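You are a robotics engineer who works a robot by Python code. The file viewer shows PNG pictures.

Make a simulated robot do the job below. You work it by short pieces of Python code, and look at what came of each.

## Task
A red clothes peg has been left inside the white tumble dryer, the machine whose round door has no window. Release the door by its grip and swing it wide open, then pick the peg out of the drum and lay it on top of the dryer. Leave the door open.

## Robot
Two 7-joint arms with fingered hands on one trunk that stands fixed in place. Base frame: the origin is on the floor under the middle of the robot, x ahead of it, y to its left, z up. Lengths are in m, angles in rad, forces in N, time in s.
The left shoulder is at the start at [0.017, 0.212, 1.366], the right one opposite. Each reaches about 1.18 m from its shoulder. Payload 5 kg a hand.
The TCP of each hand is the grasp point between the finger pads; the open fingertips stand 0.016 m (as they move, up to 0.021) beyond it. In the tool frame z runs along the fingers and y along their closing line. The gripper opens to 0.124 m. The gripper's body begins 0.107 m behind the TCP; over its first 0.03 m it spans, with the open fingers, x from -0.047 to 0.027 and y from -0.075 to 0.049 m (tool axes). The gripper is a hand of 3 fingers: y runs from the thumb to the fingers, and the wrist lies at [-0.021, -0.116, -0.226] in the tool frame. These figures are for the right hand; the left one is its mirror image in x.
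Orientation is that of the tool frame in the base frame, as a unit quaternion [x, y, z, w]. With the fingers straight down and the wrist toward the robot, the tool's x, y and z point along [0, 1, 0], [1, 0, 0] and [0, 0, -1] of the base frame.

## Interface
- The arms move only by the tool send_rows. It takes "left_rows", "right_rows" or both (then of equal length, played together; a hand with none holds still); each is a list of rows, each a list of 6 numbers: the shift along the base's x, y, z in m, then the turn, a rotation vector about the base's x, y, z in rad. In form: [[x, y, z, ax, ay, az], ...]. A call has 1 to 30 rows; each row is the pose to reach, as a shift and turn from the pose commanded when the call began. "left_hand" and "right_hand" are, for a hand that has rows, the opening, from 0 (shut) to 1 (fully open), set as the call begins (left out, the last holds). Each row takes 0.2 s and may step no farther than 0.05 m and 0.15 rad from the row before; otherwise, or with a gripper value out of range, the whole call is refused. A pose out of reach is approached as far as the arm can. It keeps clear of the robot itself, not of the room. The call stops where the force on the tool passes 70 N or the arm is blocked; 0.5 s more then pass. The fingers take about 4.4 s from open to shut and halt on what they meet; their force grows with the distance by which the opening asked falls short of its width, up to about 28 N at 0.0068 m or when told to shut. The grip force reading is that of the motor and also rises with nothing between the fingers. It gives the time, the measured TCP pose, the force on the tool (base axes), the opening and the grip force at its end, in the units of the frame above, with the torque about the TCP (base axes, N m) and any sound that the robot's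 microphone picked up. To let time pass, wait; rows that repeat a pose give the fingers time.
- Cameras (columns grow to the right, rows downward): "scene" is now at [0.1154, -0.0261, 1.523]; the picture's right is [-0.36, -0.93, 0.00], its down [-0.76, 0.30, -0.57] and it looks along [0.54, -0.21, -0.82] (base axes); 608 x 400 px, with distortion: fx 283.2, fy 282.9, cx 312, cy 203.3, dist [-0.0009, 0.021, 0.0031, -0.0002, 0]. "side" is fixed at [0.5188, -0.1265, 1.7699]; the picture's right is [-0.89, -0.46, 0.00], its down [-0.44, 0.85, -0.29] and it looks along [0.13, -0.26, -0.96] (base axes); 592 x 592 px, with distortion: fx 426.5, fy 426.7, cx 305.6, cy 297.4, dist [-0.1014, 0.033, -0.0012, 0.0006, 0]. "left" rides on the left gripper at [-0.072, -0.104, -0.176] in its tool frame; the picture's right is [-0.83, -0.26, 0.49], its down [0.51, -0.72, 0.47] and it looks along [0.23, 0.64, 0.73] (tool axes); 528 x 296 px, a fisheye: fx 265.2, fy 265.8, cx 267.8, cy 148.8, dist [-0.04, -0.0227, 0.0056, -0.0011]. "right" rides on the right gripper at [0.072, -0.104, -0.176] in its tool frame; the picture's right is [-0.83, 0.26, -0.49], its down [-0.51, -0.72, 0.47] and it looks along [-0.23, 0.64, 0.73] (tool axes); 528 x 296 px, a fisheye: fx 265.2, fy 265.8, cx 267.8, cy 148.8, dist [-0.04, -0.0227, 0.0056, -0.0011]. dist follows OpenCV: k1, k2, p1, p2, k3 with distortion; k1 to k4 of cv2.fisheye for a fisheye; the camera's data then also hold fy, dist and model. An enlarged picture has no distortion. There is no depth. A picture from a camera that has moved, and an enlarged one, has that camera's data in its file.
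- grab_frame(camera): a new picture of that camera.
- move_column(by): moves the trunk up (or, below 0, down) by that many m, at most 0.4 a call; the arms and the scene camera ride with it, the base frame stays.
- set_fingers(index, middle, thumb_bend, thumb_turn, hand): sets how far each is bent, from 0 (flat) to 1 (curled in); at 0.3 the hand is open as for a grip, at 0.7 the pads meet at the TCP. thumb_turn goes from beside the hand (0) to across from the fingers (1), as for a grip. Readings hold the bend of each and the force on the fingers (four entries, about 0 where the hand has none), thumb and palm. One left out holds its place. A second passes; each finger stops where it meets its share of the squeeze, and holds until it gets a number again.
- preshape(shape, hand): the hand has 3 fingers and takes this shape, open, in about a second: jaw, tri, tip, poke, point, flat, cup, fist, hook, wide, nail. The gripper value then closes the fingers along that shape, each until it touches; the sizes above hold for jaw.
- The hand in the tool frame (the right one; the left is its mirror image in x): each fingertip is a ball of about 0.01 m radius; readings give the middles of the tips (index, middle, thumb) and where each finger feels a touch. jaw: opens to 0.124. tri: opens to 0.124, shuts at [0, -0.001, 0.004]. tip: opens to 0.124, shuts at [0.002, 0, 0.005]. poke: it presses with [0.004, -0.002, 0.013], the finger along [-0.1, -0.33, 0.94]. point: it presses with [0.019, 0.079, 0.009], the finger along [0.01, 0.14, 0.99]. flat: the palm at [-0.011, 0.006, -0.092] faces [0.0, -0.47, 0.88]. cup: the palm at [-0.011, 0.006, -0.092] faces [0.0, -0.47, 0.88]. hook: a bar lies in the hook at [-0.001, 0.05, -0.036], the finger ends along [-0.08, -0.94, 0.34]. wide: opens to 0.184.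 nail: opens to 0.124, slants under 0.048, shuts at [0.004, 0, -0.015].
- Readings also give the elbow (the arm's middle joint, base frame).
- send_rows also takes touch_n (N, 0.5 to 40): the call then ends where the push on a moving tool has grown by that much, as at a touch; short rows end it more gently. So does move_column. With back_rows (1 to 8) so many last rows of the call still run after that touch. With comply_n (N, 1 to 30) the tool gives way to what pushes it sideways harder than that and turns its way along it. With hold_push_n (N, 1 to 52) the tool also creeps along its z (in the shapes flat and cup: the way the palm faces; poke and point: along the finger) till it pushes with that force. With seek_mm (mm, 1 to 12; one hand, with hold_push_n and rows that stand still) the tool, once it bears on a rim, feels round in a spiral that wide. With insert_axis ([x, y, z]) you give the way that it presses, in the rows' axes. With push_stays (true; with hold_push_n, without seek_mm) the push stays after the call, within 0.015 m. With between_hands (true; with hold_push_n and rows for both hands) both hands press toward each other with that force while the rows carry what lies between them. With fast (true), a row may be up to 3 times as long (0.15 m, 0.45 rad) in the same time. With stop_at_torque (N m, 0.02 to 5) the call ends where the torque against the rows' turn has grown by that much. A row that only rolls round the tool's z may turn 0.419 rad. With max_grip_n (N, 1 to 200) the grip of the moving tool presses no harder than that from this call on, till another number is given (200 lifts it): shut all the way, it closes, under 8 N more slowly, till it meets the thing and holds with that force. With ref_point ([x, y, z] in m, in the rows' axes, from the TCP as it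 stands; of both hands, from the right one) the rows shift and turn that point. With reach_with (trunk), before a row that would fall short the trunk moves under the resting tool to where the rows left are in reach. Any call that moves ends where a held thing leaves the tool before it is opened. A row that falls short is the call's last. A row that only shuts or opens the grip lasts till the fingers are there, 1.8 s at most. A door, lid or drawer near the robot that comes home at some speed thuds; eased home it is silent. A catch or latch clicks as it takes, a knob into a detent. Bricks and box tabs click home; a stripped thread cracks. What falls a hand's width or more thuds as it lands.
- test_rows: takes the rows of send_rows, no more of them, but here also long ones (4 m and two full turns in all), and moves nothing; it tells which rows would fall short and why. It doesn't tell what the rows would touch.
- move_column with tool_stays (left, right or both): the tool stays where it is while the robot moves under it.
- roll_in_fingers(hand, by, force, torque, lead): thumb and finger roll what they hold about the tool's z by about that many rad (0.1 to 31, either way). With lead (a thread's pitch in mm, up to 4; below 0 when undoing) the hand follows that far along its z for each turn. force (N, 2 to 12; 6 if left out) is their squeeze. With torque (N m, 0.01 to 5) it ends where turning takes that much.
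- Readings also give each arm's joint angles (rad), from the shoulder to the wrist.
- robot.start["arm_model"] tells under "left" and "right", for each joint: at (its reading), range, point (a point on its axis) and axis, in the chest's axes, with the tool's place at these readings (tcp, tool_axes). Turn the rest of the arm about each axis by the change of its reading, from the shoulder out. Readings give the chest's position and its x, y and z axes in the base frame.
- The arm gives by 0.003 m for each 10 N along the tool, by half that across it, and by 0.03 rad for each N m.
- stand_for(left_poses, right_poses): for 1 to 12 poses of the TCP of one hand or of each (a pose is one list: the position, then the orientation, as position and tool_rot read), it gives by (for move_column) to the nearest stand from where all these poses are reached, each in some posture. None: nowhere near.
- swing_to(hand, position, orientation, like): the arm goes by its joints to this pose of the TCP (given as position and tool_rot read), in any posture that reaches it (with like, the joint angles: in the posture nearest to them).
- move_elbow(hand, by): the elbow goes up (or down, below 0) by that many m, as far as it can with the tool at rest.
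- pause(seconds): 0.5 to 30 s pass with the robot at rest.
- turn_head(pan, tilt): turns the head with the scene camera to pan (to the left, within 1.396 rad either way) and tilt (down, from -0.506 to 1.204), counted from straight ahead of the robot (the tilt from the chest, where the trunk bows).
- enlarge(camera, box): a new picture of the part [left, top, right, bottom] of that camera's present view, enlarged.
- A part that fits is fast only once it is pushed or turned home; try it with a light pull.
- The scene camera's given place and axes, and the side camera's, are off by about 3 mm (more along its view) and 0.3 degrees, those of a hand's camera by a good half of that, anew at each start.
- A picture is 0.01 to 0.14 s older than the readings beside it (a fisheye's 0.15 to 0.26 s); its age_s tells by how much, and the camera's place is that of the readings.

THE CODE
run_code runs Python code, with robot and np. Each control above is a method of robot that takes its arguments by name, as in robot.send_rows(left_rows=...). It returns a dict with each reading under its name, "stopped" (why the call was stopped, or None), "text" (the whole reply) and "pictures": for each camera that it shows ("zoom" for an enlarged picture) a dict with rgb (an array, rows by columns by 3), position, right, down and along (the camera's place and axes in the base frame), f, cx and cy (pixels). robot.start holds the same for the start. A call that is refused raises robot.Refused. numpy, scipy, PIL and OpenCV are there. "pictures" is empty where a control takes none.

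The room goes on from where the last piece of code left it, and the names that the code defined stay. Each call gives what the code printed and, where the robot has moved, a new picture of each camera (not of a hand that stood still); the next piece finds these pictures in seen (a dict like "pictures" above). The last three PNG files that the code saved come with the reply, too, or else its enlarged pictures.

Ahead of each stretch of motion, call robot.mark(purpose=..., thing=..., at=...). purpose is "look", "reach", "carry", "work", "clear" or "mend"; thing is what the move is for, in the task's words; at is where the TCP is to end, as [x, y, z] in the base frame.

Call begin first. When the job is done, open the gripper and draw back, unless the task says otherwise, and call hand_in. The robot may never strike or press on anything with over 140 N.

Request:
begin()

```text
The code runs in /workdir/runs/start0.
time: 0.0
left_position: [0.6395, -0.0502, 1.034]
left_tool_rot: [0.707, 0.707, 0.001, 0.001]
left_force: [0.3, 0.2, -0.7]
left_wrist_torque: [0.0, 0.0, 0.04]
left_width: 0.1235
left_finger_force: 0.0
left_shape: jaw
left_bend: [0.3, 0.3, 0.3, 0.97]
left_finger forces: [0.0, 0.0, 0.0, 0.0, 0.1, 0.0]
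left_fingertips: [[-0.0087, 0.0712, 0.0036], [0.0158, 0.0707, 0.005], [0.0002, -0.0724, 0.0023]]
left_joint angles: [1.227, 0.442, -1.21, 1.965, 0.532, -1.679, 1.255]
left_elbow: [0.4093, 0.3863, 1.1555]
right_position: [0.4219, -0.5502, 1.085]
right_tool_rot: [0.707, 0.707, -0.001, 0.0]
right_force: [-0.1, 0.1, -0.3]
right_wrist_torque: [0.0, 0.0, -0.02]
right_width: 0.1237
right_finger_force: 0.0
right_shape: jaw
right_bend: [0.3, 0.3, 0.3, 0.97]
right_finger forces: [0.0, 0.1, 0.1, 0.0, 0.1, 0.0]
right_fingertips: [[0.0085, 0.0709, 0.0037], [-0.0153, 0.0724, 0.0041], [0.0005, -0.0727, 0.0017]]
right_joint angles: [-0.073, 0.75, 0.75, 2.243, 1.007, -1.634, 0.035]
right_elbow: [-0.0403, -0.5539, 1.0351]
trunk travel left (down, up): [-0.549, 0.015]
chest position: [-0.0022, 0.0003, 1.3689]
chest axes: [[0.9838, -0.0002, -0.179], [0.0002, 1.0, 0.0], [0.179, 0.0, 0.9838]]
head pan, tilt: [-0.368, 0.958]
at 0 s; pictures: scene, right, left, side
```

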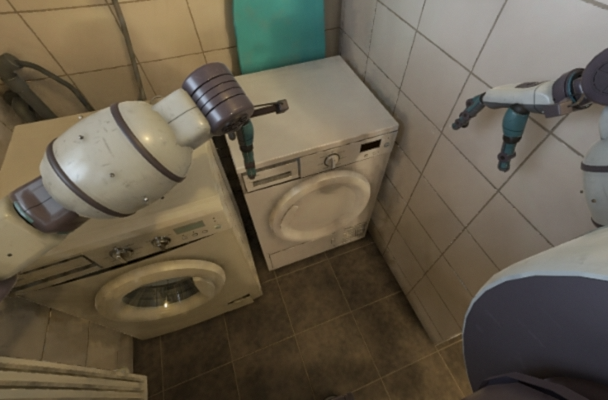

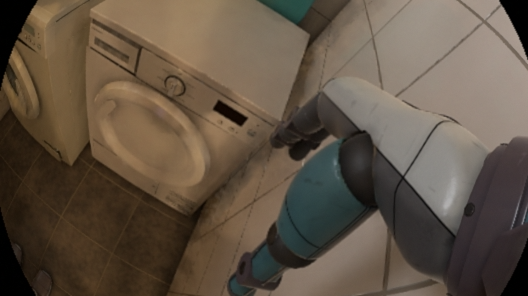

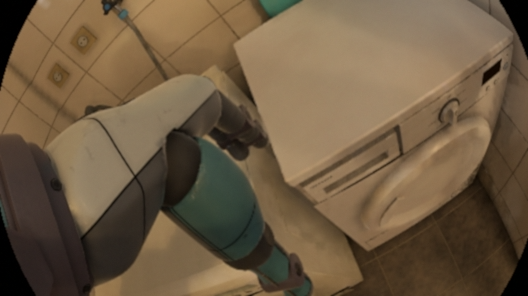

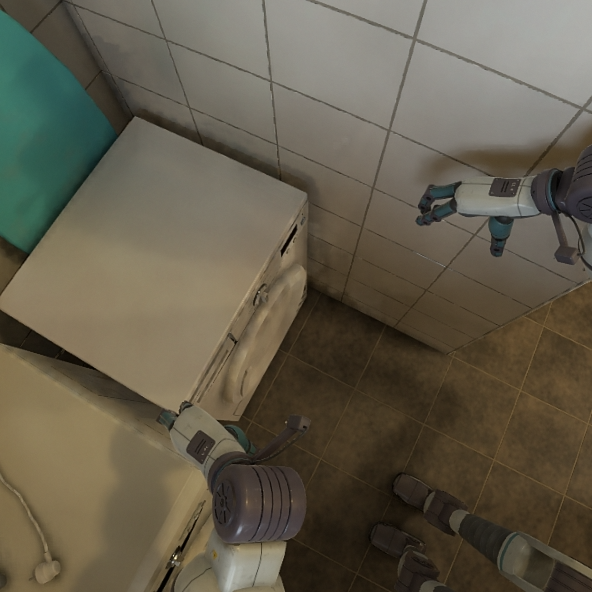

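```python
import json
print(robot.start.keys())
for k,v in robot.start['pictures'].items():
    print(k,{a:(b if a!='rgb' else b.shape) for a,b in v.items()})
print(robot.start['arm_model'])
z1=robot.enlarge(camera='scene',box=[235,125,405,280])
z2=robot.enlarge(camera='right',box=[70,40,250,220])
z3=robot.enlarge(camera='left',box=[330,90,510,260])
print(z1['text'])
```

```text
dict_keys(['stopped', 'text', 'time', 'left_position', 'left_tool_rot', 'left_force', 'left_wrist_torque', 'left_width', 'left_finger_force', 'left_shape', 'left_bend', 'left_finger forces', 'left_fingertips', 'left_joint angles', 'left_elbow', 'right_position', 'right_tool_rot', 'right_force', 'right_wrist_torque', 'right_width', 'right_finger_force', 'right_shape', 'right_bend', 'right_finger forces', 'right_fingertips', 'right_joint angles', 'right_elbow', 'trunk travel left (down, up)', 'chest position', 'chest axes', 'head pan, tilt', 'pictures', 'arm_model'])
scene {'position': array([ 0.1154, -0.0261,  1.523 ]), 'right': array([-0.3605, -0.9327,  0.    ]), 'down': array([-0.7634,  0.2951, -0.5746]), 'along': array([ 0.5359, -0.2072, -0.8184]), 'f': 283.2, 'cx': 312.0, 'cy': 203.3, 'fy': 282.9, 'dist': array([-0.0009,  0.021 ,  0.0031, -0.0002,  0.    ]), 'model': 'radial', 'age_s': 0.108, 'rgb': (400, 608, 3)}
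right {'position': array([ 0.3195, -0.4786,  1.2606]), 'right': array([ 0.262 , -0.8297,  0.4928]), 'down': array([-0.7222, -0.5074, -0.4702]), 'along': array([ 0.6401, -0.2326, -0.7321]), 'f': 265.2, 'cx': 267.8, 'cy': 148.8, 'fy': 265.8, 'dist': array([-0.04  , -0.0227,  0.0056, -0.0011]), 'model': 'fisheye', 'age_s': 0.176, 'rgb': (296, 528, 3)}
left {'position': array([ 0.5346, -0.123 ,  1.2115]), 'right': array([-0.2602, -0.8312, -0.4912]), 'down': array([-0.7225,  0.5052, -0.472 ]), 'along': array([ 0.6404,  0.2321, -0.7321]), 'f': 265.2, 'cx': 267.8, 'cy': 148.8, 'fy': 265.8, 'dist': array([-0.04  , -0.0227,  0.0056, -0.0011]), 'model': 'fisheye', 'age_s': 0.198, 'rgb': (296, 528, 3)}
side {'position': array([ 0.5188, -0.1265,  1.7699]), 'right': array([-0.8869, -0.4619,  0.    ]), 'down': array([-0.4418,  0.8483, -0.2918]), 'along': array([ 0.1348, -0.2589, -0.9565]), 'f': 426.5, 'cx': 305.6, 'cy': 297.4, 'fy': 426.7, 'dist': array([-0.1014,  0.033 , -0.0012,  0.0006,  0.    ]), 'model': 'radial', 'age_s': 0.113, 'rgb': (592, 592, 3)}
{'left': {'at': [1.22732, 0.44157, -1.20864, 1.96576, 0.53267, -1.67936, 1.25437], 'range': [[-1.15192, 2.96706], [-0.40143, 2.56563], [-2.56563, 2.56563], [0.03491, 2.51327], [-2.86234, 2.86234], [-2.00713, 2.00713], [-3.00197, 3.00197]], 'point': [[0.02, 0.1279, 0.0], [0.02, 0.2117, 0.0], [0.1422, 0.2731, -0.0437], [0.445, 0.3858, -0.1385], [0.4984, 0.2548, -0.1034], [0.5375, -0.0289, -0.0131], [0.5779, -0.0289, -0.0504]], 'axis': [[0.0, -1.0, 0.0], [0.3368, 0.0, 0.9416], [-0.8512, -0.4274, 0.3045], [-0.1724, -0.3202, -0.9315], [-0.13, 0.9448, -0.3007], [-0.6445, -0.311, -0.6985], [-0.735, 0.0001, 0.6781]], 'slides': [False, False, False, False, False, False, False], 'tcp': [0.6917, -0.0503, -0.2142], 'tool_axes': [[0.0001, 1.0, 0.0001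], [0.9839, -0.0002, 0.1789], [0.1789, 0.0, -0.9839]]}, 'right': {'at': [-0.0733, 0.74997, 0.75014, 2.2431, 1.00758, -1.63276, 0.03438], 'range': [[-1.15192, 2.96706], [-0.40143, 2.56563], [-2.56563, 2.56563], [0.03491, 2.51327], [-2.86234, 2.86234], [-2.00713, 2.00713], [-3.00197, 3.00197]], 'point': [[0.02, -0.128, 0.0], [0.02, -0.2117, 0.0], [0.0123, -0.3096, -0.1047], [0.0218, -0.5557, -0.3344], [0.1265, -0.5812, -0.2362], [0.3159, -0.571, -0.0034], [0.3563, -0.571, -0.0407]], 'axis': [[0.0, -1.0, 0.0], [-0.9973, 0.0, 0.0732], [-0.0535, -0.6816, -0.7297], [-0.6435, -0.5353, 0.5472], [0.6308, 0.0342, 0.7752], [0.0231, -0.9994, 0.0252], [0.7351, -0.0001, -0.678]], 'slides': [False, False, False, False, False, False, False], 'tcp': [0.4702, -0.5496, -0.2045], 'tool_axes': [[0.0002, 1.0, 0.0001], [0.9838, -0.0002, 0.179], [0.179, 0.0, -0.9838]]}}
2.56 times; it has an f, cx and cy of its own
at 0 s; pictures: 002_zoom.png, 003_zoom.png, 004_zoom.png
```

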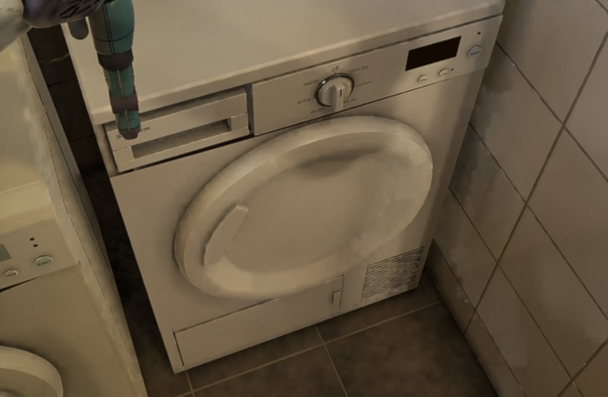

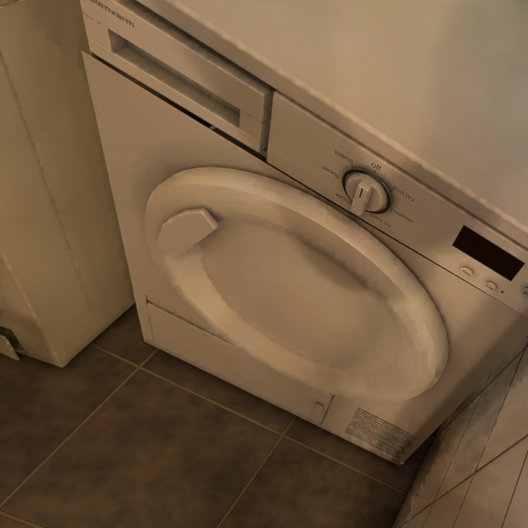

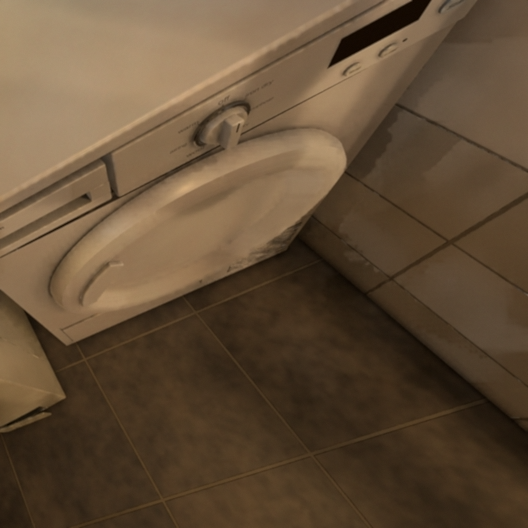

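```python
import cv2
from PIL import Image
def keep(z): 
    return z['pictures']['zoom']
Z1,Z2,Z3=keep(z1),keep(z2),keep(z3)
for Z in (Z1,Z2,Z3): print({a:(b if a!='rgb' else b.shape) for a,b in Z.items()})
def enh(P,name,s=1.5):
    im=P['rgb'].astype(float)
    lo,hi=np.percentile(im,1),np.percentile(im,99.7)
    im=np.clip((im-lo)/(hi-lo),0,1)*255
    im=cv2.resize(im.astype(np.uint8),None,fx=s,fy=s,interpolation=cv2.INTER_CUBIC)
    Image.fromarray(im).save(name)
G1=keep(robot.enlarge(camera='scene',box=[255,190,315,250]))
G2=keep(robot.enlarge(camera='right',box=[85,85,135,135]))
G3=keep(robot.enlarge(camera='side',box=[205,330,285,410]))
enh(G1,'g1.png');enh(G2,'g2.png');enh(G3,'g3.png')
```

```text
{'position': array([ 0.1154, -0.0261,  1.523 ]), 'right': array([-0.3605, -0.9327,  0.    ]), 'down': array([-0.7634,  0.2951, -0.5746]), 'along': array([ 0.5359, -0.2072, -0.8184]), 'f': 723.7, 'cx': 283.4, 'cy': 200.9, 'age_s': 0.108, 'rgb': (397, 608, 3)}
{'position': array([ 0.3195, -0.4786,  1.2606]), 'right': array([ 0.262 , -0.8297,  0.4928]), 'down': array([-0.7222, -0.5074, -0.4702]), 'along': array([ 0.6401, -0.2326, -0.7321]), 'f': 520.5, 'cx': 562.8, 'cy': 323.6, 'age_s': 0.176, 'rgb': (528, 528, 3)}
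{'position': array([ 0.5346, -0.123 ,  1.2115]), 'right': array([-0.2602, -0.8312, -0.4912]), 'down': array([-0.7225,  0.5052, -0.472 ]), 'along': array([ 0.6404,  0.2321, -0.7321]), 'f': 360.2, 'cx': -86.9, 'cy': 188.8, 'age_s': 0.198, 'rgb': (528, 528, 3)}
at 0 s; pictures: g1.png, g2.png, g3.png
```

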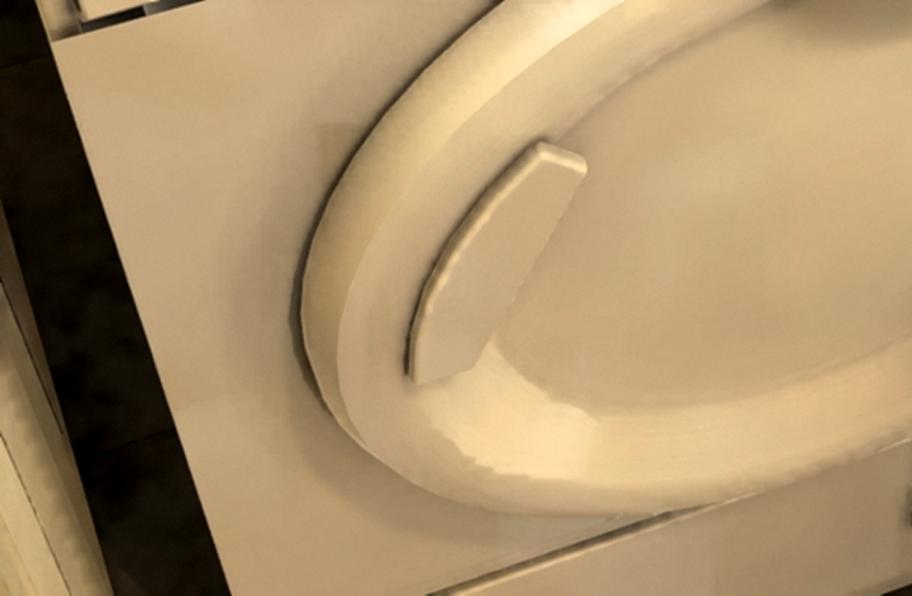

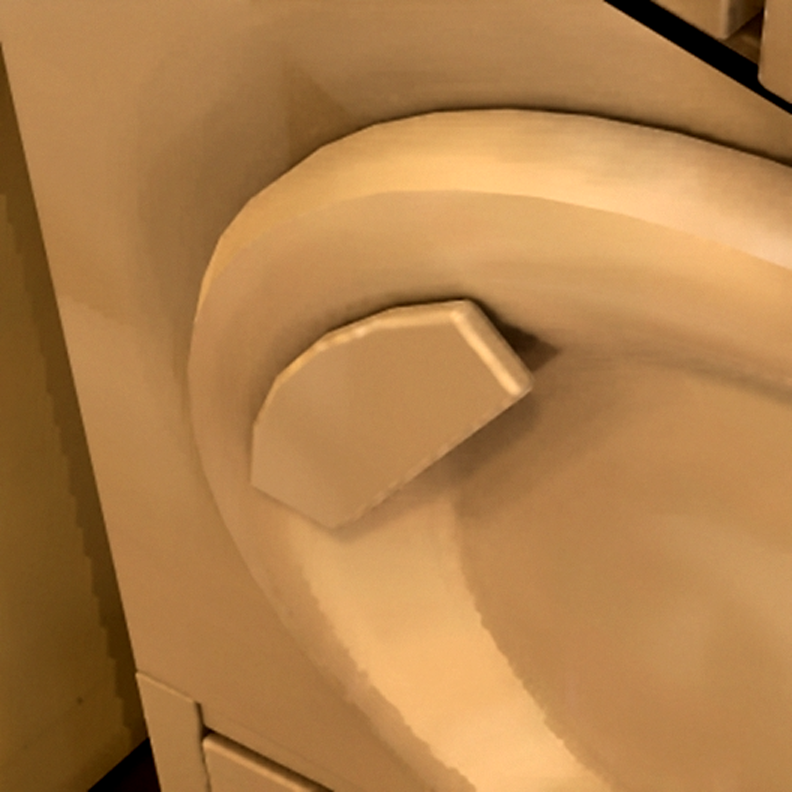

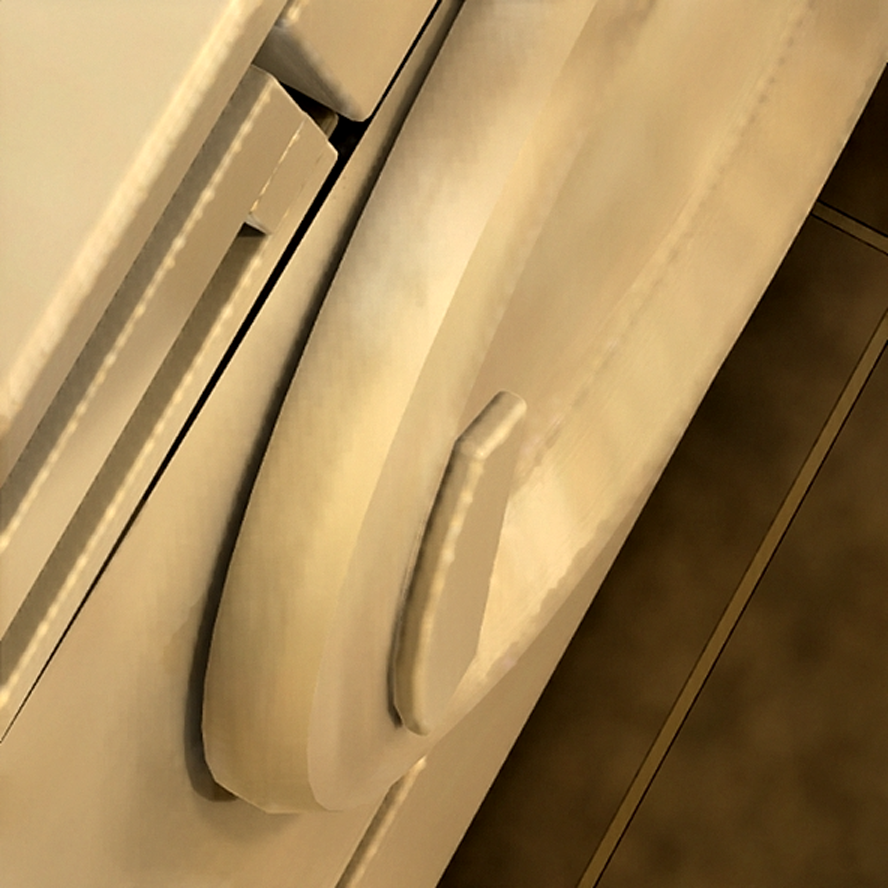

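```python
np.set_printoptions(precision=4,suppress=True,linewidth=150)
def ray(P,u,v):
    if 'dist' in P and P.get('model') in('radial','fisheye'):
        K=np.array([[P['f'],0,P['cx']],[0,P.get('fy',P['f']),P['cy']],[0,0,1]])
        pt=np.array([[[u,v]]],float)
        if P['model']=='fisheye': x,y=cv2.fisheye.undistortPoints(pt,K,np.array(P['dist']))[0,0]
        else: x,y=cv2.undistortPoints(pt,K,np.array(P['dist']))[0,0]
    else:
        x=(u-P['cx'])/P['f'];y=(v-P['cy'])/P.get('fy',P['f'])
    d=x*P['right']+y*P['down']+P['along']
    return np.array(P['position']),d/np.linalg.norm(d)
def proj(P,X):
    X=np.atleast_2d(X)-P['position']
    c=np.stack([X@P['right'],X@P['down'],X@P['along']],1)
    if 'dist' in P and P.get('model') in('radial','fisheye'):
        K=np.array([[P['f'],0,P['cx']],[0,P.get('fy',P['f']),P['cy']],[0,0,1]])
        if P['model']=='fisheye': return cv2.fisheye.projectPoints(c[None],np.zeros(3),np.zeros(3),K,np.array(P['dist']))[0][0]
        return cv2.projectPoints(c,np.zeros(3),np.zeros(3),K,np.array(P['dist']))[0][:,0]
    return np.stack([c[:,0]/c[:,2]*P['f']+P['cx'],c[:,1]/c[:,2]*P['f']+P['cy']],1)
def tri(*obs):
    A=np.zeros((3,3));b=np.zeros(3);rs=[]
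    for P,u,v in obs:
        o,d=ray(P,u,v);M=np.eye(3)-np.outer(d,d);A+=M;b+=M@o;rs.append((o,M))
    X=np.linalg.solve(A,b)
    return X,[round(float(np.linalg.norm(M@(X-o))),4) for o,M in rs]
def onplane(P,u,v,n,c):
    o,d=ray(P,u,v);n=np.array(n,float);return o+d*(c-o@n)/(d@n)
s=1.5
def o(P,u,v): return (P,(u+.5)/s-.5,(v+.5)/s-.5)
print('top outer',tri(o(G1,543,150),o(G2,457,313),o(G3,478,455)))
print('top inner',tri(o(G1,585,168),o(G2,526,393),o(G3,524,407)))
print('bot inner',tri(o(G1,474,369),o(G2,333,528)))
print('bot outer',tri(o(G1,418,384),o(G2,252,485),o(G3,424,732)))
S0=robot.start['pictures']
A=keep(robot.enlarge(camera='side',box=[0,100,330,430]))
B=keep(robot.enlarge(camera='scene',box=[210,40,420,290]))
C=keep(robot.enlarge(camera='right',box=[70,0,320,230]))
enh(A,'g1.png');enh(B,'g2.png');enh(C,'g3.png')
```

```text
top outer (array([ 0.7212, -0.1827,  0.6257]), [0.002, 0.0002, 0.0019])
top inner (array([ 0.7218, -0.1997,  0.6041]), [0.0017, 0.0013, 0.0021])
bot inner (array([ 0.7171, -0.1444,  0.4894]), [0.001, 0.001])
bot outer (array([ 0.7214, -0.1181,  0.4845]), [0.0026, 0.0011, 0.0022])
at 0 s; pictures: g1.png, g2.png, g3.png
```

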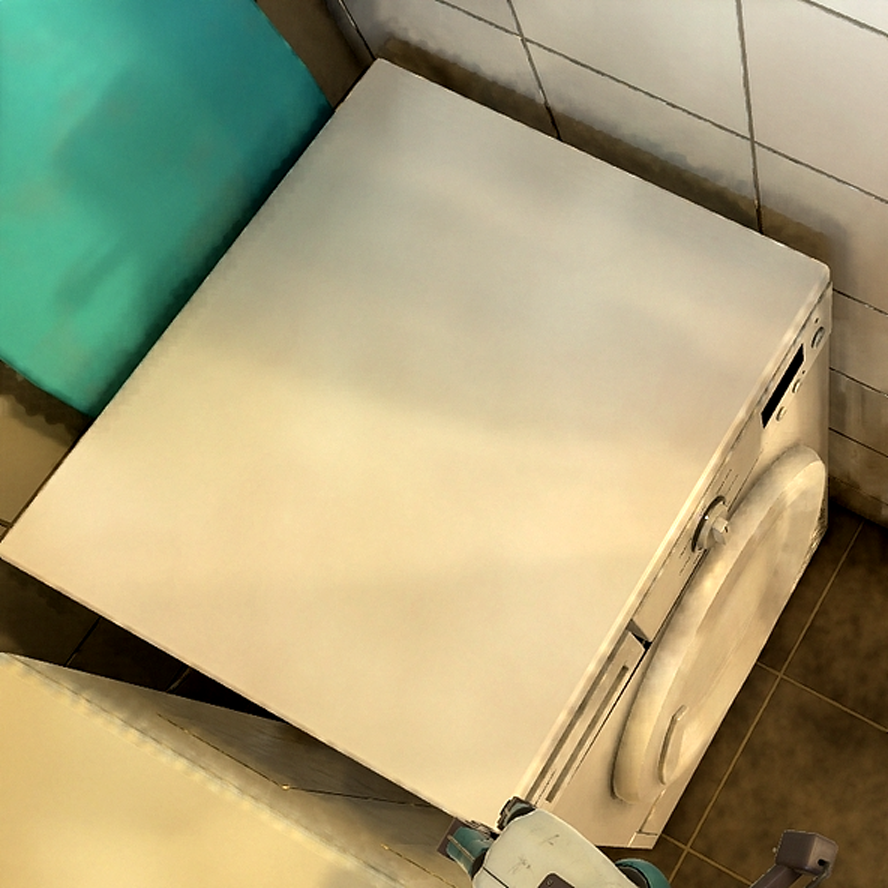

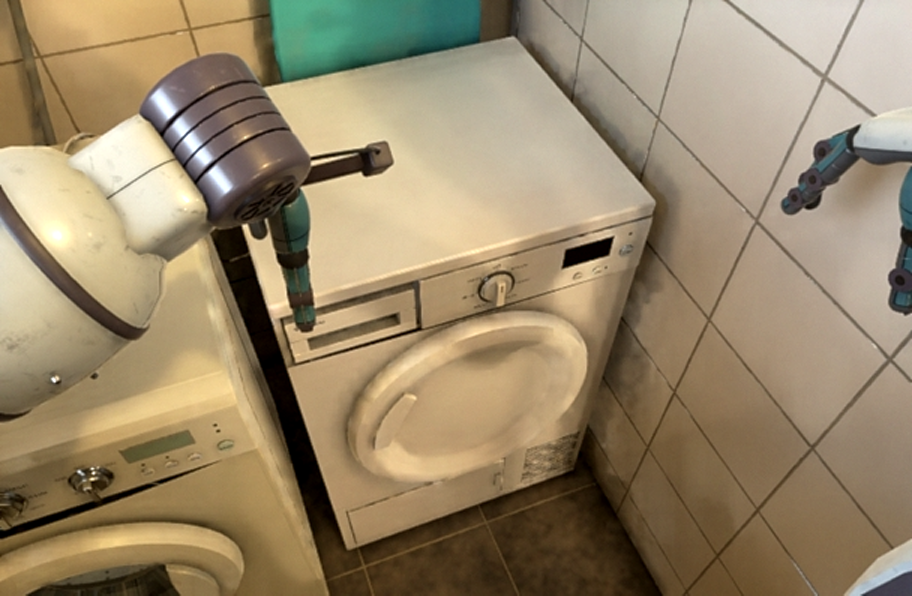

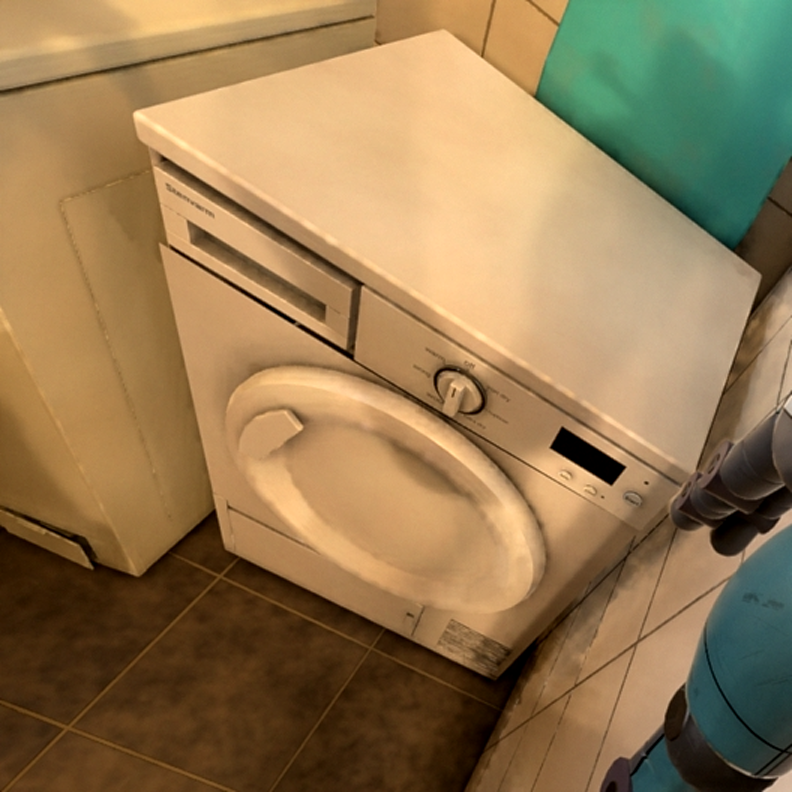

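```python
print('top back right',tri(o(A,380,58),o(B,514,37),o(C,761,275)))
print('top front right',tri(o(A,828,268),o(B,654,202)))
print('top back left',tri(o(A,-3,545),o(C,444,30)))
print('top front left',tri(o(B,269,308),o(C,136,113)))
print('bot front left',tri(o(A,654,847),o(B,347,549),o(C,225,549)))
print('bot front right',tri(o(B,574,468),o(C,495,679)))
print('panel left',tri(o(B,288,367),o(C,160,243)))
print('knob',tri(o(A,720,543),o(B,501,305),o(C,450,415)))
print('display BL',tri(o(A,764,428),o(B,562,268),o(C,550,447)))
print('display TR',tri(o(A,803,343),o(B,614,237),o(C,627,466)))
# wall floor line
for uv in [(319,292),(380,322),(447,353),(500,326),(590,280)]:
    print('wall',onplane(S0['side'],*uv,[0,0,1],0))
for uv in [(372,238),(403,291),(436,347),(463,334)]:
    print('wall',onplane(S0['scene'],*uv,[0,0,1],0))
print('washer bot',onplane(S0['scene'],262,295,[0,0,1],0),onplane(S0['scene'],140,339,[0,0,1],0))
print('washer top',onplane(S0['side'],207,472,[0,0,1],0.85),onplane(S0['side'],140,590,[0,0,1],.85),onplane(S0['side'],0,345,[0,0,1],.85))
D1=keep(robot.enlarge(camera='scene',box=[260,160,380,250]))
D2=keep(robot.enlarge(camera='right',box=[90,72,220,195]))
D3=keep(robot.enlarge(camera='side',box=[190,255,345,410]))
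enh(D1,'g1.png');enh(D2,'g2.png');enh(D3,'g3.png')
```

```text
top back right (array([ 1.2824, -0.6107,  0.856 ]), [0.0015, 0.0022, 0.0015])
top front right (array([ 0.7678, -0.6114,  0.8513]), [0.0004, 0.0004])
top back left (array([ 1.2866, -0.0229,  0.855 ]), [0.0038, 0.0038])
top front left (array([ 0.7671, -0.0206,  0.8521]), [0.0014, 0.0014])
bot front left (array([ 0.7655, -0.0205,  0.0063]), [0.0012, 0.0013, 0.0019])
bot front right (array([ 0.7625, -0.614 ,  0.0198]), [0.0014, 0.0014])
panel left (array([ 0.7651, -0.0203,  0.7215]), [0.0003, 0.0003])
knob (array([ 0.7491, -0.3518,  0.7429]), [0.0061, 0.0057, 0.0012])
display BL (array([ 0.763 , -0.4652,  0.7706]), [0.0009, 0.0014, 0.001])
display TR (array([ 0.7628, -0.549 ,  0.8094]), [0.001, 0.0026, 0.003])
wall [ 0.7278 -0.6543  0.    ]
wall [ 0.4352 -0.6549  0.    ]
wall [ 0.1252 -0.6634  0.    ]
wall [-0.0396 -0.8795  0.    ]
wall [-0.3485 -1.2797  0.    ]
wall [ 0.7429 -0.6577  0.    ]
wall [ 0.3979 -0.661   0.    ]
wall [ 0.1084 -0.6648  0.    ]
wall [ 0.1098 -0.8236  0.    ]
washer bot [0.6506 0.0533 0.    ] [0.6622 0.6629 0.    ]
washer top [0.6549 0.0492 0.85  ] [0.6594 0.3057 0.85  ] [1.2162 0.0494 0.85  ]
at 0 s; pictures: g1.png, g2.png, g3.png
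```

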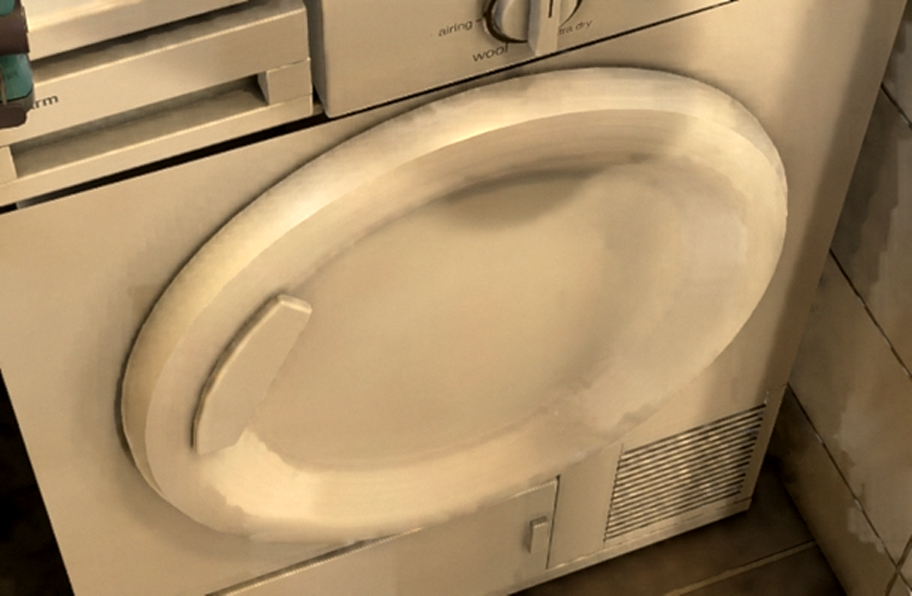

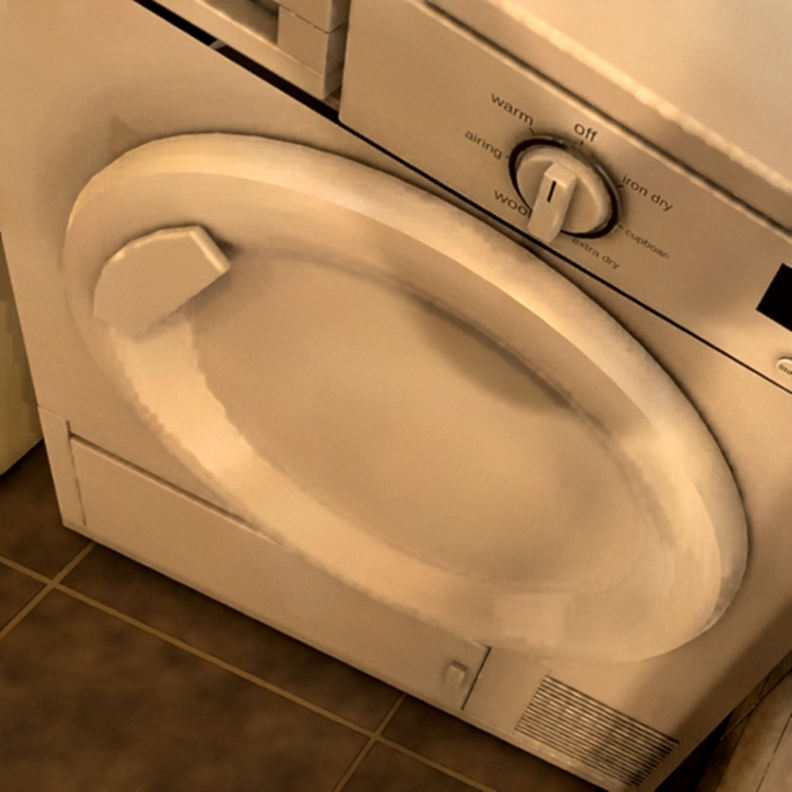

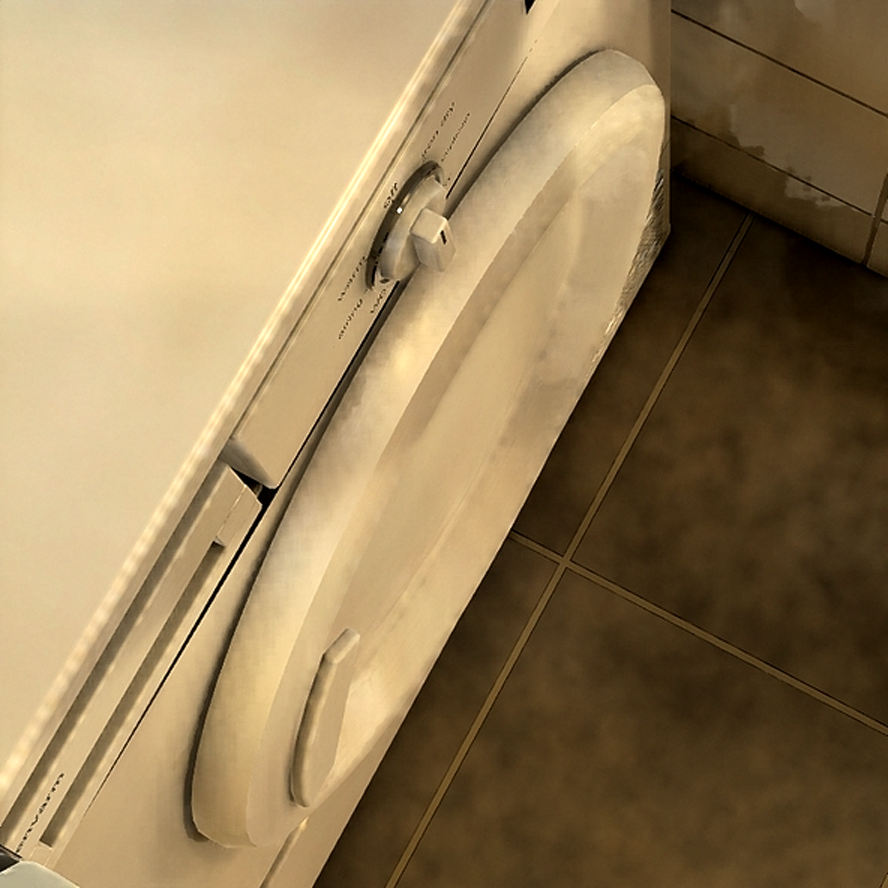

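```python
from scipy.optimize import least_squares
def fitc(obs,p0=[0.75,-0.317,0.48,0.22]):
    def r(p):
        return [np.hypot(*(onplane(P,u,v,[1,0,0],p[0])[1:]-p[1:3]))-p[3] for P,u,v in obs]
    R=least_squares(r,p0);return R.x,np.round(R.fun,4)
back=[o(D1,*p) for p in [(123,400),(150,312),(220,228),(330,150),(450,95),(560,68),(650,68)]]+[o(D2,*p) for p in [(130,152),(200,132),(300,148),(420,190),(600,292),(700,405),(745,500)]]+[o(D3,*p) for p in [(192,790),(215,660),(270,525),(340,385),(480,175),(560,78)]]
print('back',fitc(back))
crest=[o(D1,*p) for p in [(145,430),(170,350),(240,268),(330,203),(440,148),(560,116),(660,110)]]+[o(D2,*p) for p in [(110,195),(180,173),(280,185),(470,272),(600,370),(700,500),(721,580)]]+[o(D3,*p) for p in [(247,820),(262,720),(310,590),(375,460),(480,280),(570,152),(625,95)]]
print('crest',fitc(crest))
inner=[o(D1,*p) for p in [(330,256),(420,203),(530,168),(640,158),(270,452),(330,471),(440,458)]]+[o(D2,*p) for p in [(191,340),(205,400),(250,455),(350,530),(410,283),(500,340),(580,410)]]+[o(D3,*p) for p in [(345,595),(400,470),(470,350),(560,220),(385,625),(440,540),(490,445)]]
print('inner',fitc(inner))
G4=keep(robot.enlarge(camera='left',box=[355,170,425,240]))
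G5=keep(robot.enlarge(camera='right',box=[90,90,125,125]))
enh(G4,'g1.png');enh(G5,'g2.png')
```

```text
back (array([ 0.7661, -0.3167,  0.4765,  0.234 ]), array([-0.0013, -0.0022, -0.0033, -0.0049, -0.0034, -0.0009,  0.0002,  0.0028,  0.0025, -0.0021, -0.0019,  0.0092,  0.006 ,  0.0042, -0.0017,
        0.0062,  0.005 ,  0.0033, -0.0125, -0.0052]))
crest (array([ 0.7386, -0.3153,  0.4728,  0.2277]), array([-0.0023, -0.0009, -0.0012, -0.0025, -0.0013, -0.0011,  0.0021, -0.0013,  0.0015,  0.0025,  0.0003,  0.0015,  0.0017,  0.0036, -0.0017,
        0.004 ,  0.0075,  0.0004, -0.0066, -0.0051, -0.0009]))
inner (array([ 0.7454, -0.3105,  0.4918,  0.1466]), array([ 0.0068,  0.0071,  0.0108,  0.0266,  0.0114,  0.0149,  0.0182,  0.0041,  0.0192,  0.0238,  0.0234,  0.016 ,  0.0148,  0.0181, -0.029 ,
       -0.0378, -0.0408, -0.0033, -0.026 , -0.0359, -0.0425]))
at 0 s; pictures: g1.png, g2.png
```

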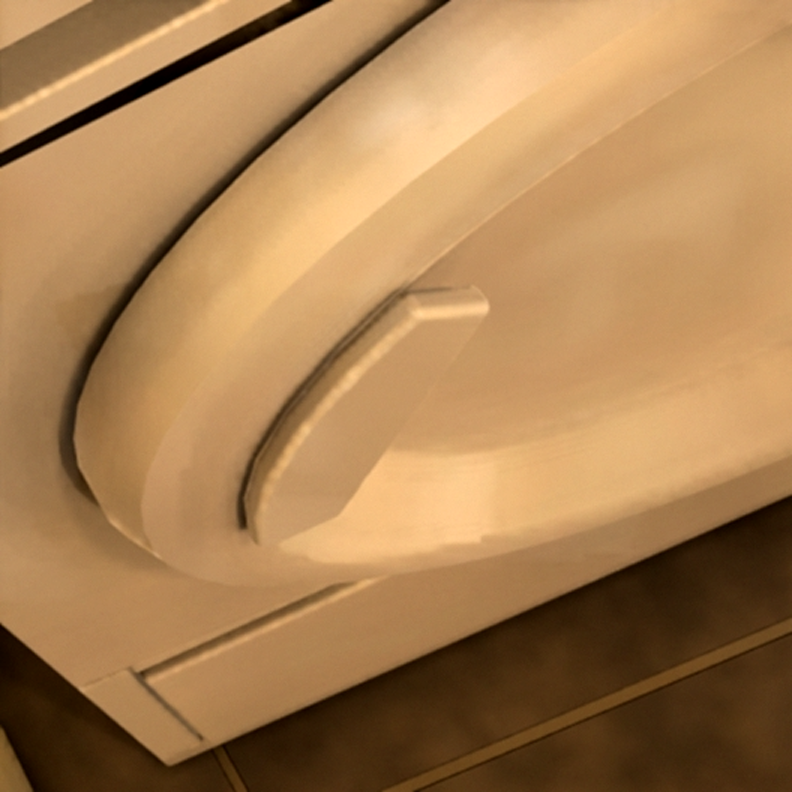

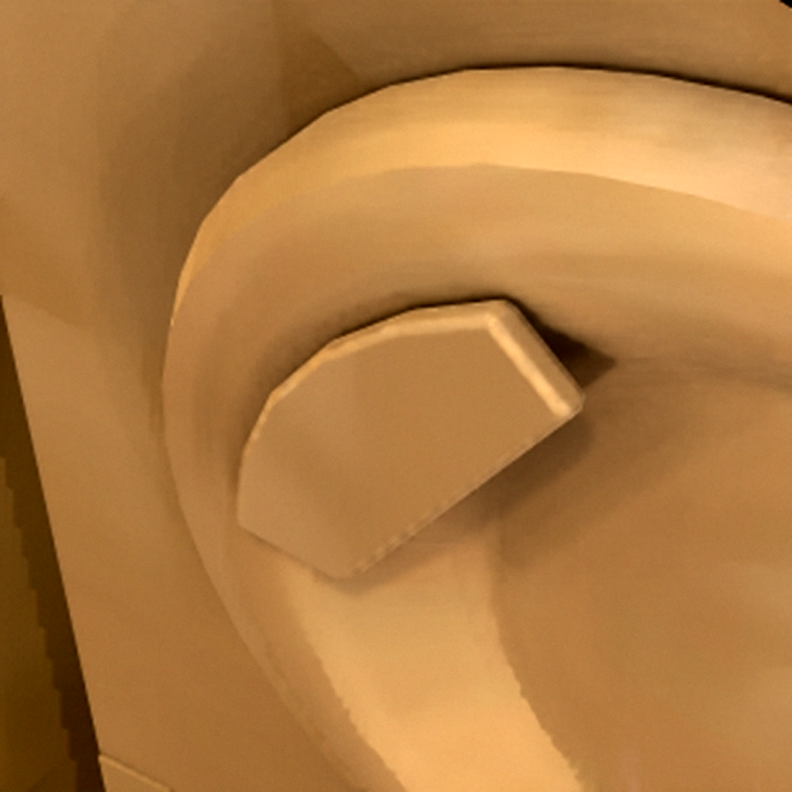

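```python
def circ(p,n=360):
    t=np.linspace(0,2*np.pi,n)
    return np.stack([p[0]+0*t,p[1]+p[3]*np.cos(t),p[2]+p[3]*np.sin(t)],1)
def fitc2(obs,p0,fix=None):
    def full(q):
        return np.array([q[0],fix[0],fix[1],q[1]]) if fix is not None else q
    def r(q):
        p=full(q);out=[]
        for P,u,v in obs:
            uv=proj(P,circ(p,4000))
            d=np.linalg.norm(uv-[u,v],axis=1)
            sg=np.sign(np.hypot(*(onplane(P,u,v,[1,0,0],p[0])[1:]-p[1:3]))-p[3])
            i=d.argmin();t=uv[(i+1)%3999]-uv[i-1];t/=np.linalg.norm(t);e=uv[i]-[u,v]
            out.append(sg*abs(e[0]*t[1]-e[1]*t[0])/P['f'])
        return out
    R=least_squares(r,p0,diff_step=1e-4);return full(R.x),np.round(R.fun,4)
back+= [o(G4,*p) for p in [(76,430),(100,355),(200,225),(300,122),(420,18)]]
crest+=[o(G4,*p) for p in [(143,520),(165,430),(250,320),(350,222),(500,108)]]
pb,r=fitc2(back,[0.76,-0.317,0.476,0.234]);print(pb,r)
pc,r=fitc2(crest,[0.73,-0.317,0.476,0.225]);print(pc,r)
itop=[o(D1,*p) for p in [(330,256),(420,203),(530,168)]]+[o(D2,*p) for p in [(410,283),(500,340),(580,410)]]+[o(D3,*p) for p in [(345,595),(400,470),(470,350),(560,220)]]+[o(G4,*p) for p in [(450,248),(550,173),(700,80)]]
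ibot=[o(D1,*p) for p in [(270,452),(330,471),(440,458)]]+[o(D2,*p) for p in [(191,340),(205,400),(250,455),(350,530)]]+[o(D3,*p) for p in [(385,625),(440,540),(490,445)]]+[o(G4,*p) for p in [(400,452),(480,452),(600,427)]]
pt,r=fitc2(itop,[0.76,0.165],pb[1:3]);print(pt,r)
pi_,r=fitc2(ibot,[0.76,0.165],pb[1:3]);print(pi_,r)
print('top outer',tri(o(G1,543,150),o(G5,489,325),o(G3,478,455),o(G4,419,318)))
print('top inner',tri(o(G1,585,168),o(G5,568,418),o(G3,524,407),o(G4,487,315)))
print('bot inner',tri(o(G1,474,369),o(G5,338,578),o(G4,338,518)))
print('bot outer',tri(o(G1,418,384),o(G5,239,523),o(G3,424,732),o(G4,262,545)))
```

```text
[ 0.7591 -0.3223  0.48    0.239 ] [ 0.0007  0.0012  0.0006 -0.0011 -0.0015 -0.0018 -0.0034  0.002   0.0031 -0.0019 -0.0014  0.0077  0.0024 -0.0025  0.0039  0.0067  0.0061  0.0054
  0.0006 -0.0002 -0.0003 -0.0026 -0.0056 -0.0039 -0.0018]
[ 0.7348 -0.3186  0.4782  0.2276] [ 0.0013  0.0018  0.0009 -0.0005 -0.0006 -0.0015 -0.0007 -0.0017  0.0025  0.003  -0.0002  0.0003 -0.0005  0.0005  0.0027  0.0039  0.0042  0.0026
  0.0009  0.0002 -0.0001 -0.0001 -0.0025 -0.0031 -0.0016 -0.0022]
[ 0.7264 -0.3223  0.48    0.1964] [-0.0004 -0.0005 -0.0029  0.0046  0.0018 -0.0013  0.0035  0.0042  0.0021 -0.0004 -0.0009 -0.0013 -0.0036]
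[ 0.7478 -0.3223  0.48    0.1667] [-0.0015 -0.0019 -0.0029 -0.004   0.0053  0.0042 -0.0003 -0.006  -0.006  -0.0068 -0.0002  0.0028  0.0045]
top outer (array([ 0.7194, -0.1834,  0.6255]), [0.0016, 0.0004, 0.0035, 0.0034])
top inner (array([ 0.7191, -0.2   ,  0.6057]), [0.001, 0.0012, 0.0032, 0.0037])
bot inner (array([ 0.715 , -0.1444,  0.4918]), [0.0004, 0.0019, 0.0014])
bot outer (array([ 0.7195, -0.1187,  0.4873]), [0.0017, 0.0007, 0.0038, 0.0029])
at 0 s; pictures: none, as the robot has not moved
```

```python
from scipy.spatial.transform import Rotation as Rot, Slerp
AM=robot.start['arm_model']
def fk(hand,q,cp,ca):
    m=AM[hand];R=np.eye(3);t=np.zeros(3);pts=[];axs=[]
    for i in range(7):
        p=R@np.array(m['point'][i])+t;a=R@np.array(m['axis'][i]);a/=np.linalg.norm(a)
        pts.append(p);axs.append(a)
        Ri=Rot.from_rotvec(a*(q[i]-m['at'][i])).as_matrix()
        R=Ri@R;t=Ri@(t-p)+p
    tcp=R@np.array(m['tcp'])+t;T=R@np.array(m['tool_axes']).T
    C=np.array(ca).T;cp=np.array(cp)
    return C@tcp+cp,C@T,np.array(pts)@C.T+cp,np.array(axs)@C.T
st=robot.start
for h in('left','right'):
    p,T,pts,axs=fk(h,st[h+'_joint angles'],st['chest position'],st['chest axes']);print(h,p,st[h+'_position'],st[h+'_elbow']);print(pts)
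    print((pts[4:]-p)@T, axs[4:]@T)
ang=np.radians(26);rad=np.array([0,np.cos(ang),np.sin(ang)]);X=np.array([1.,0,0])
def hookR(tilt):
    t=np.radians(tilt);z=np.cos(t)*X+np.sin(t)*rad;y=-np.cos(t)*rad+np.sin(t)*X
    return np.stack([np.cross(y,z),y,z],1)
for tl in (0,10,20):
    q=Rot.from_matrix(hookR(tl)).as_quat()
    print(tl,robot.stand_for(right_poses=[[0.745,-0.16,0.55,*q],[0.55,-0.2,0.55,*q]])['text'])
def Ry(a): return Rot.from_rotvec([0,np.radians(a),0]).as_matrix()
def Rz(a): return Rot.from_rotvec([0,0,np.radians(a)]).as_matrix()
def Rx(a): return Rot.from_rotvec([np.radians(a),0,0]).as_matrix()
R0=np.array([[0,1,0],[1,0,0],[0,0,-1.]])
for x in (0.9,1.0,1.1):
  for tl in (0,30):
    q=Rot.from_matrix(Rz(-20)@Ry(-tl)@R0).as_quat()
    print(x,tl,'L',robot.stand_for(left_poses=[[x,-0.317,0.23,*q]])['text'])
    q=Rot.from_matrix(Ry(-tl)@R0).as_quat()
    print(x,tl,'R',robot.stand_for(right_poses=[[x,-0.317,0.23,*q]])['text'])
```

```text
left [ 0.64   -0.0497  1.0334] [0.6395, -0.0502, 1.034] [0.4093, 0.3863, 1.1555]
[[ 0.0175  0.1282  1.3653]
 [ 0.0175  0.212   1.3653]
 [ 0.1299  0.2734  1.3004]
 [ 0.4107  0.3862  1.1529]
 [ 0.4696  0.2552  1.1776]
 [ 0.5244 -0.0286  1.2589]
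 [ 0.5574 -0.0286  1.215 ]]
[[ 0.3052 -0.1703 -0.1438]
 [ 0.0214 -0.1157 -0.2254]
 [ 0.0214 -0.0827 -0.1815]] [[ 0.945  -0.1816  0.2719]
 [-0.3106 -0.7591  0.572 ]
 [ 0.0001 -0.6018 -0.7986]]
right [ 0.4235 -0.5495  1.0835] [0.4219, -0.5502, 1.085] [-0.0403, -0.5539, 1.0351]
[[ 0.0175 -0.1277  1.3653]
 [ 0.0174 -0.2114  1.3653]
 [-0.0089 -0.3093  1.2637]
 [-0.0406 -0.5554  1.036 ]
 [ 0.0799 -0.5809  1.1139]
 [ 0.3079 -0.5708  1.3091]
 [ 0.3409 -0.5708  1.2651]]
[[-0.0319 -0.3435 -0.0301]
 [-0.0214 -0.1158 -0.2254]
 [-0.0214 -0.0827 -0.1815]] [[ 0.035   0.7584 -0.6506]
 [-0.9994  0.0279 -0.021 ]
 [-0.      0.6018  0.7985]]
0 by: -0.2
10 by: -0.2
20 by: -0.2
0.9 0 L by: None
0.9 0 R by: -0.5
0.9 30 L by: -0.5
0.9 30 R by: -0.5
1.0 0 L by: None
1.0 0 R by: -0.5
1.0 30 L by: None
1.0 30 R by: -0.5
1.1 0 L by: None
1.1 0 R by: None
1.1 30 L by: None
1.1 30 R by: None
at 0 s; pictures: scene, side
```

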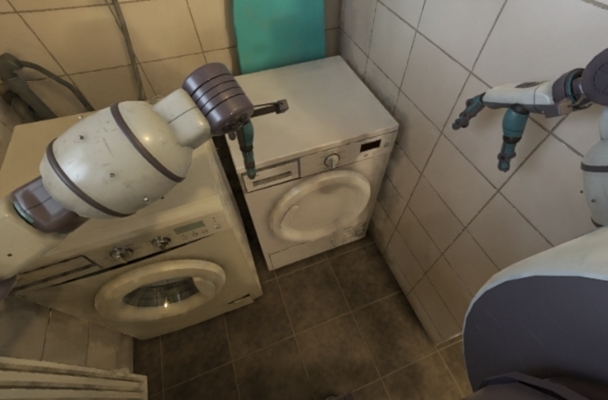

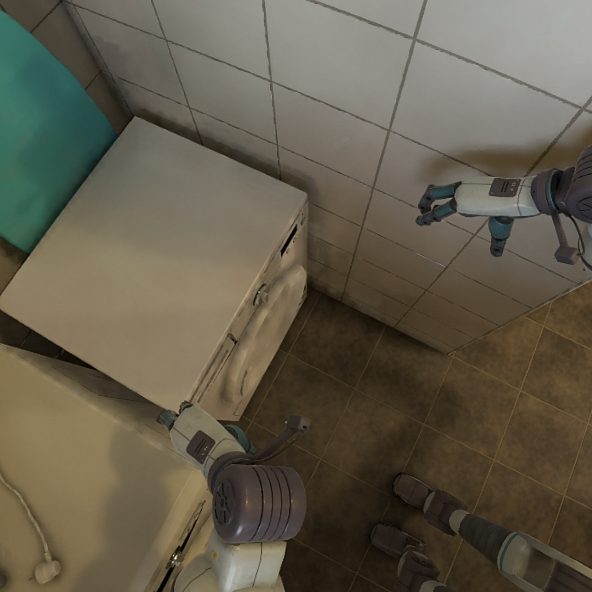

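```python
H1=keep(robot.enlarge(camera='side',box=[400,120,592,312]))
H2=keep(robot.enlarge(camera='scene',box=[440,30,608,200]))
H3=keep(robot.enlarge(camera='side',box=[130,380,342,592]))
enh(H1,'g1.png');enh(H2,'g2.png');enh(H3,'g3.png')
```

```text
at 0 s; pictures: g1.png, g2.png, g3.png
```

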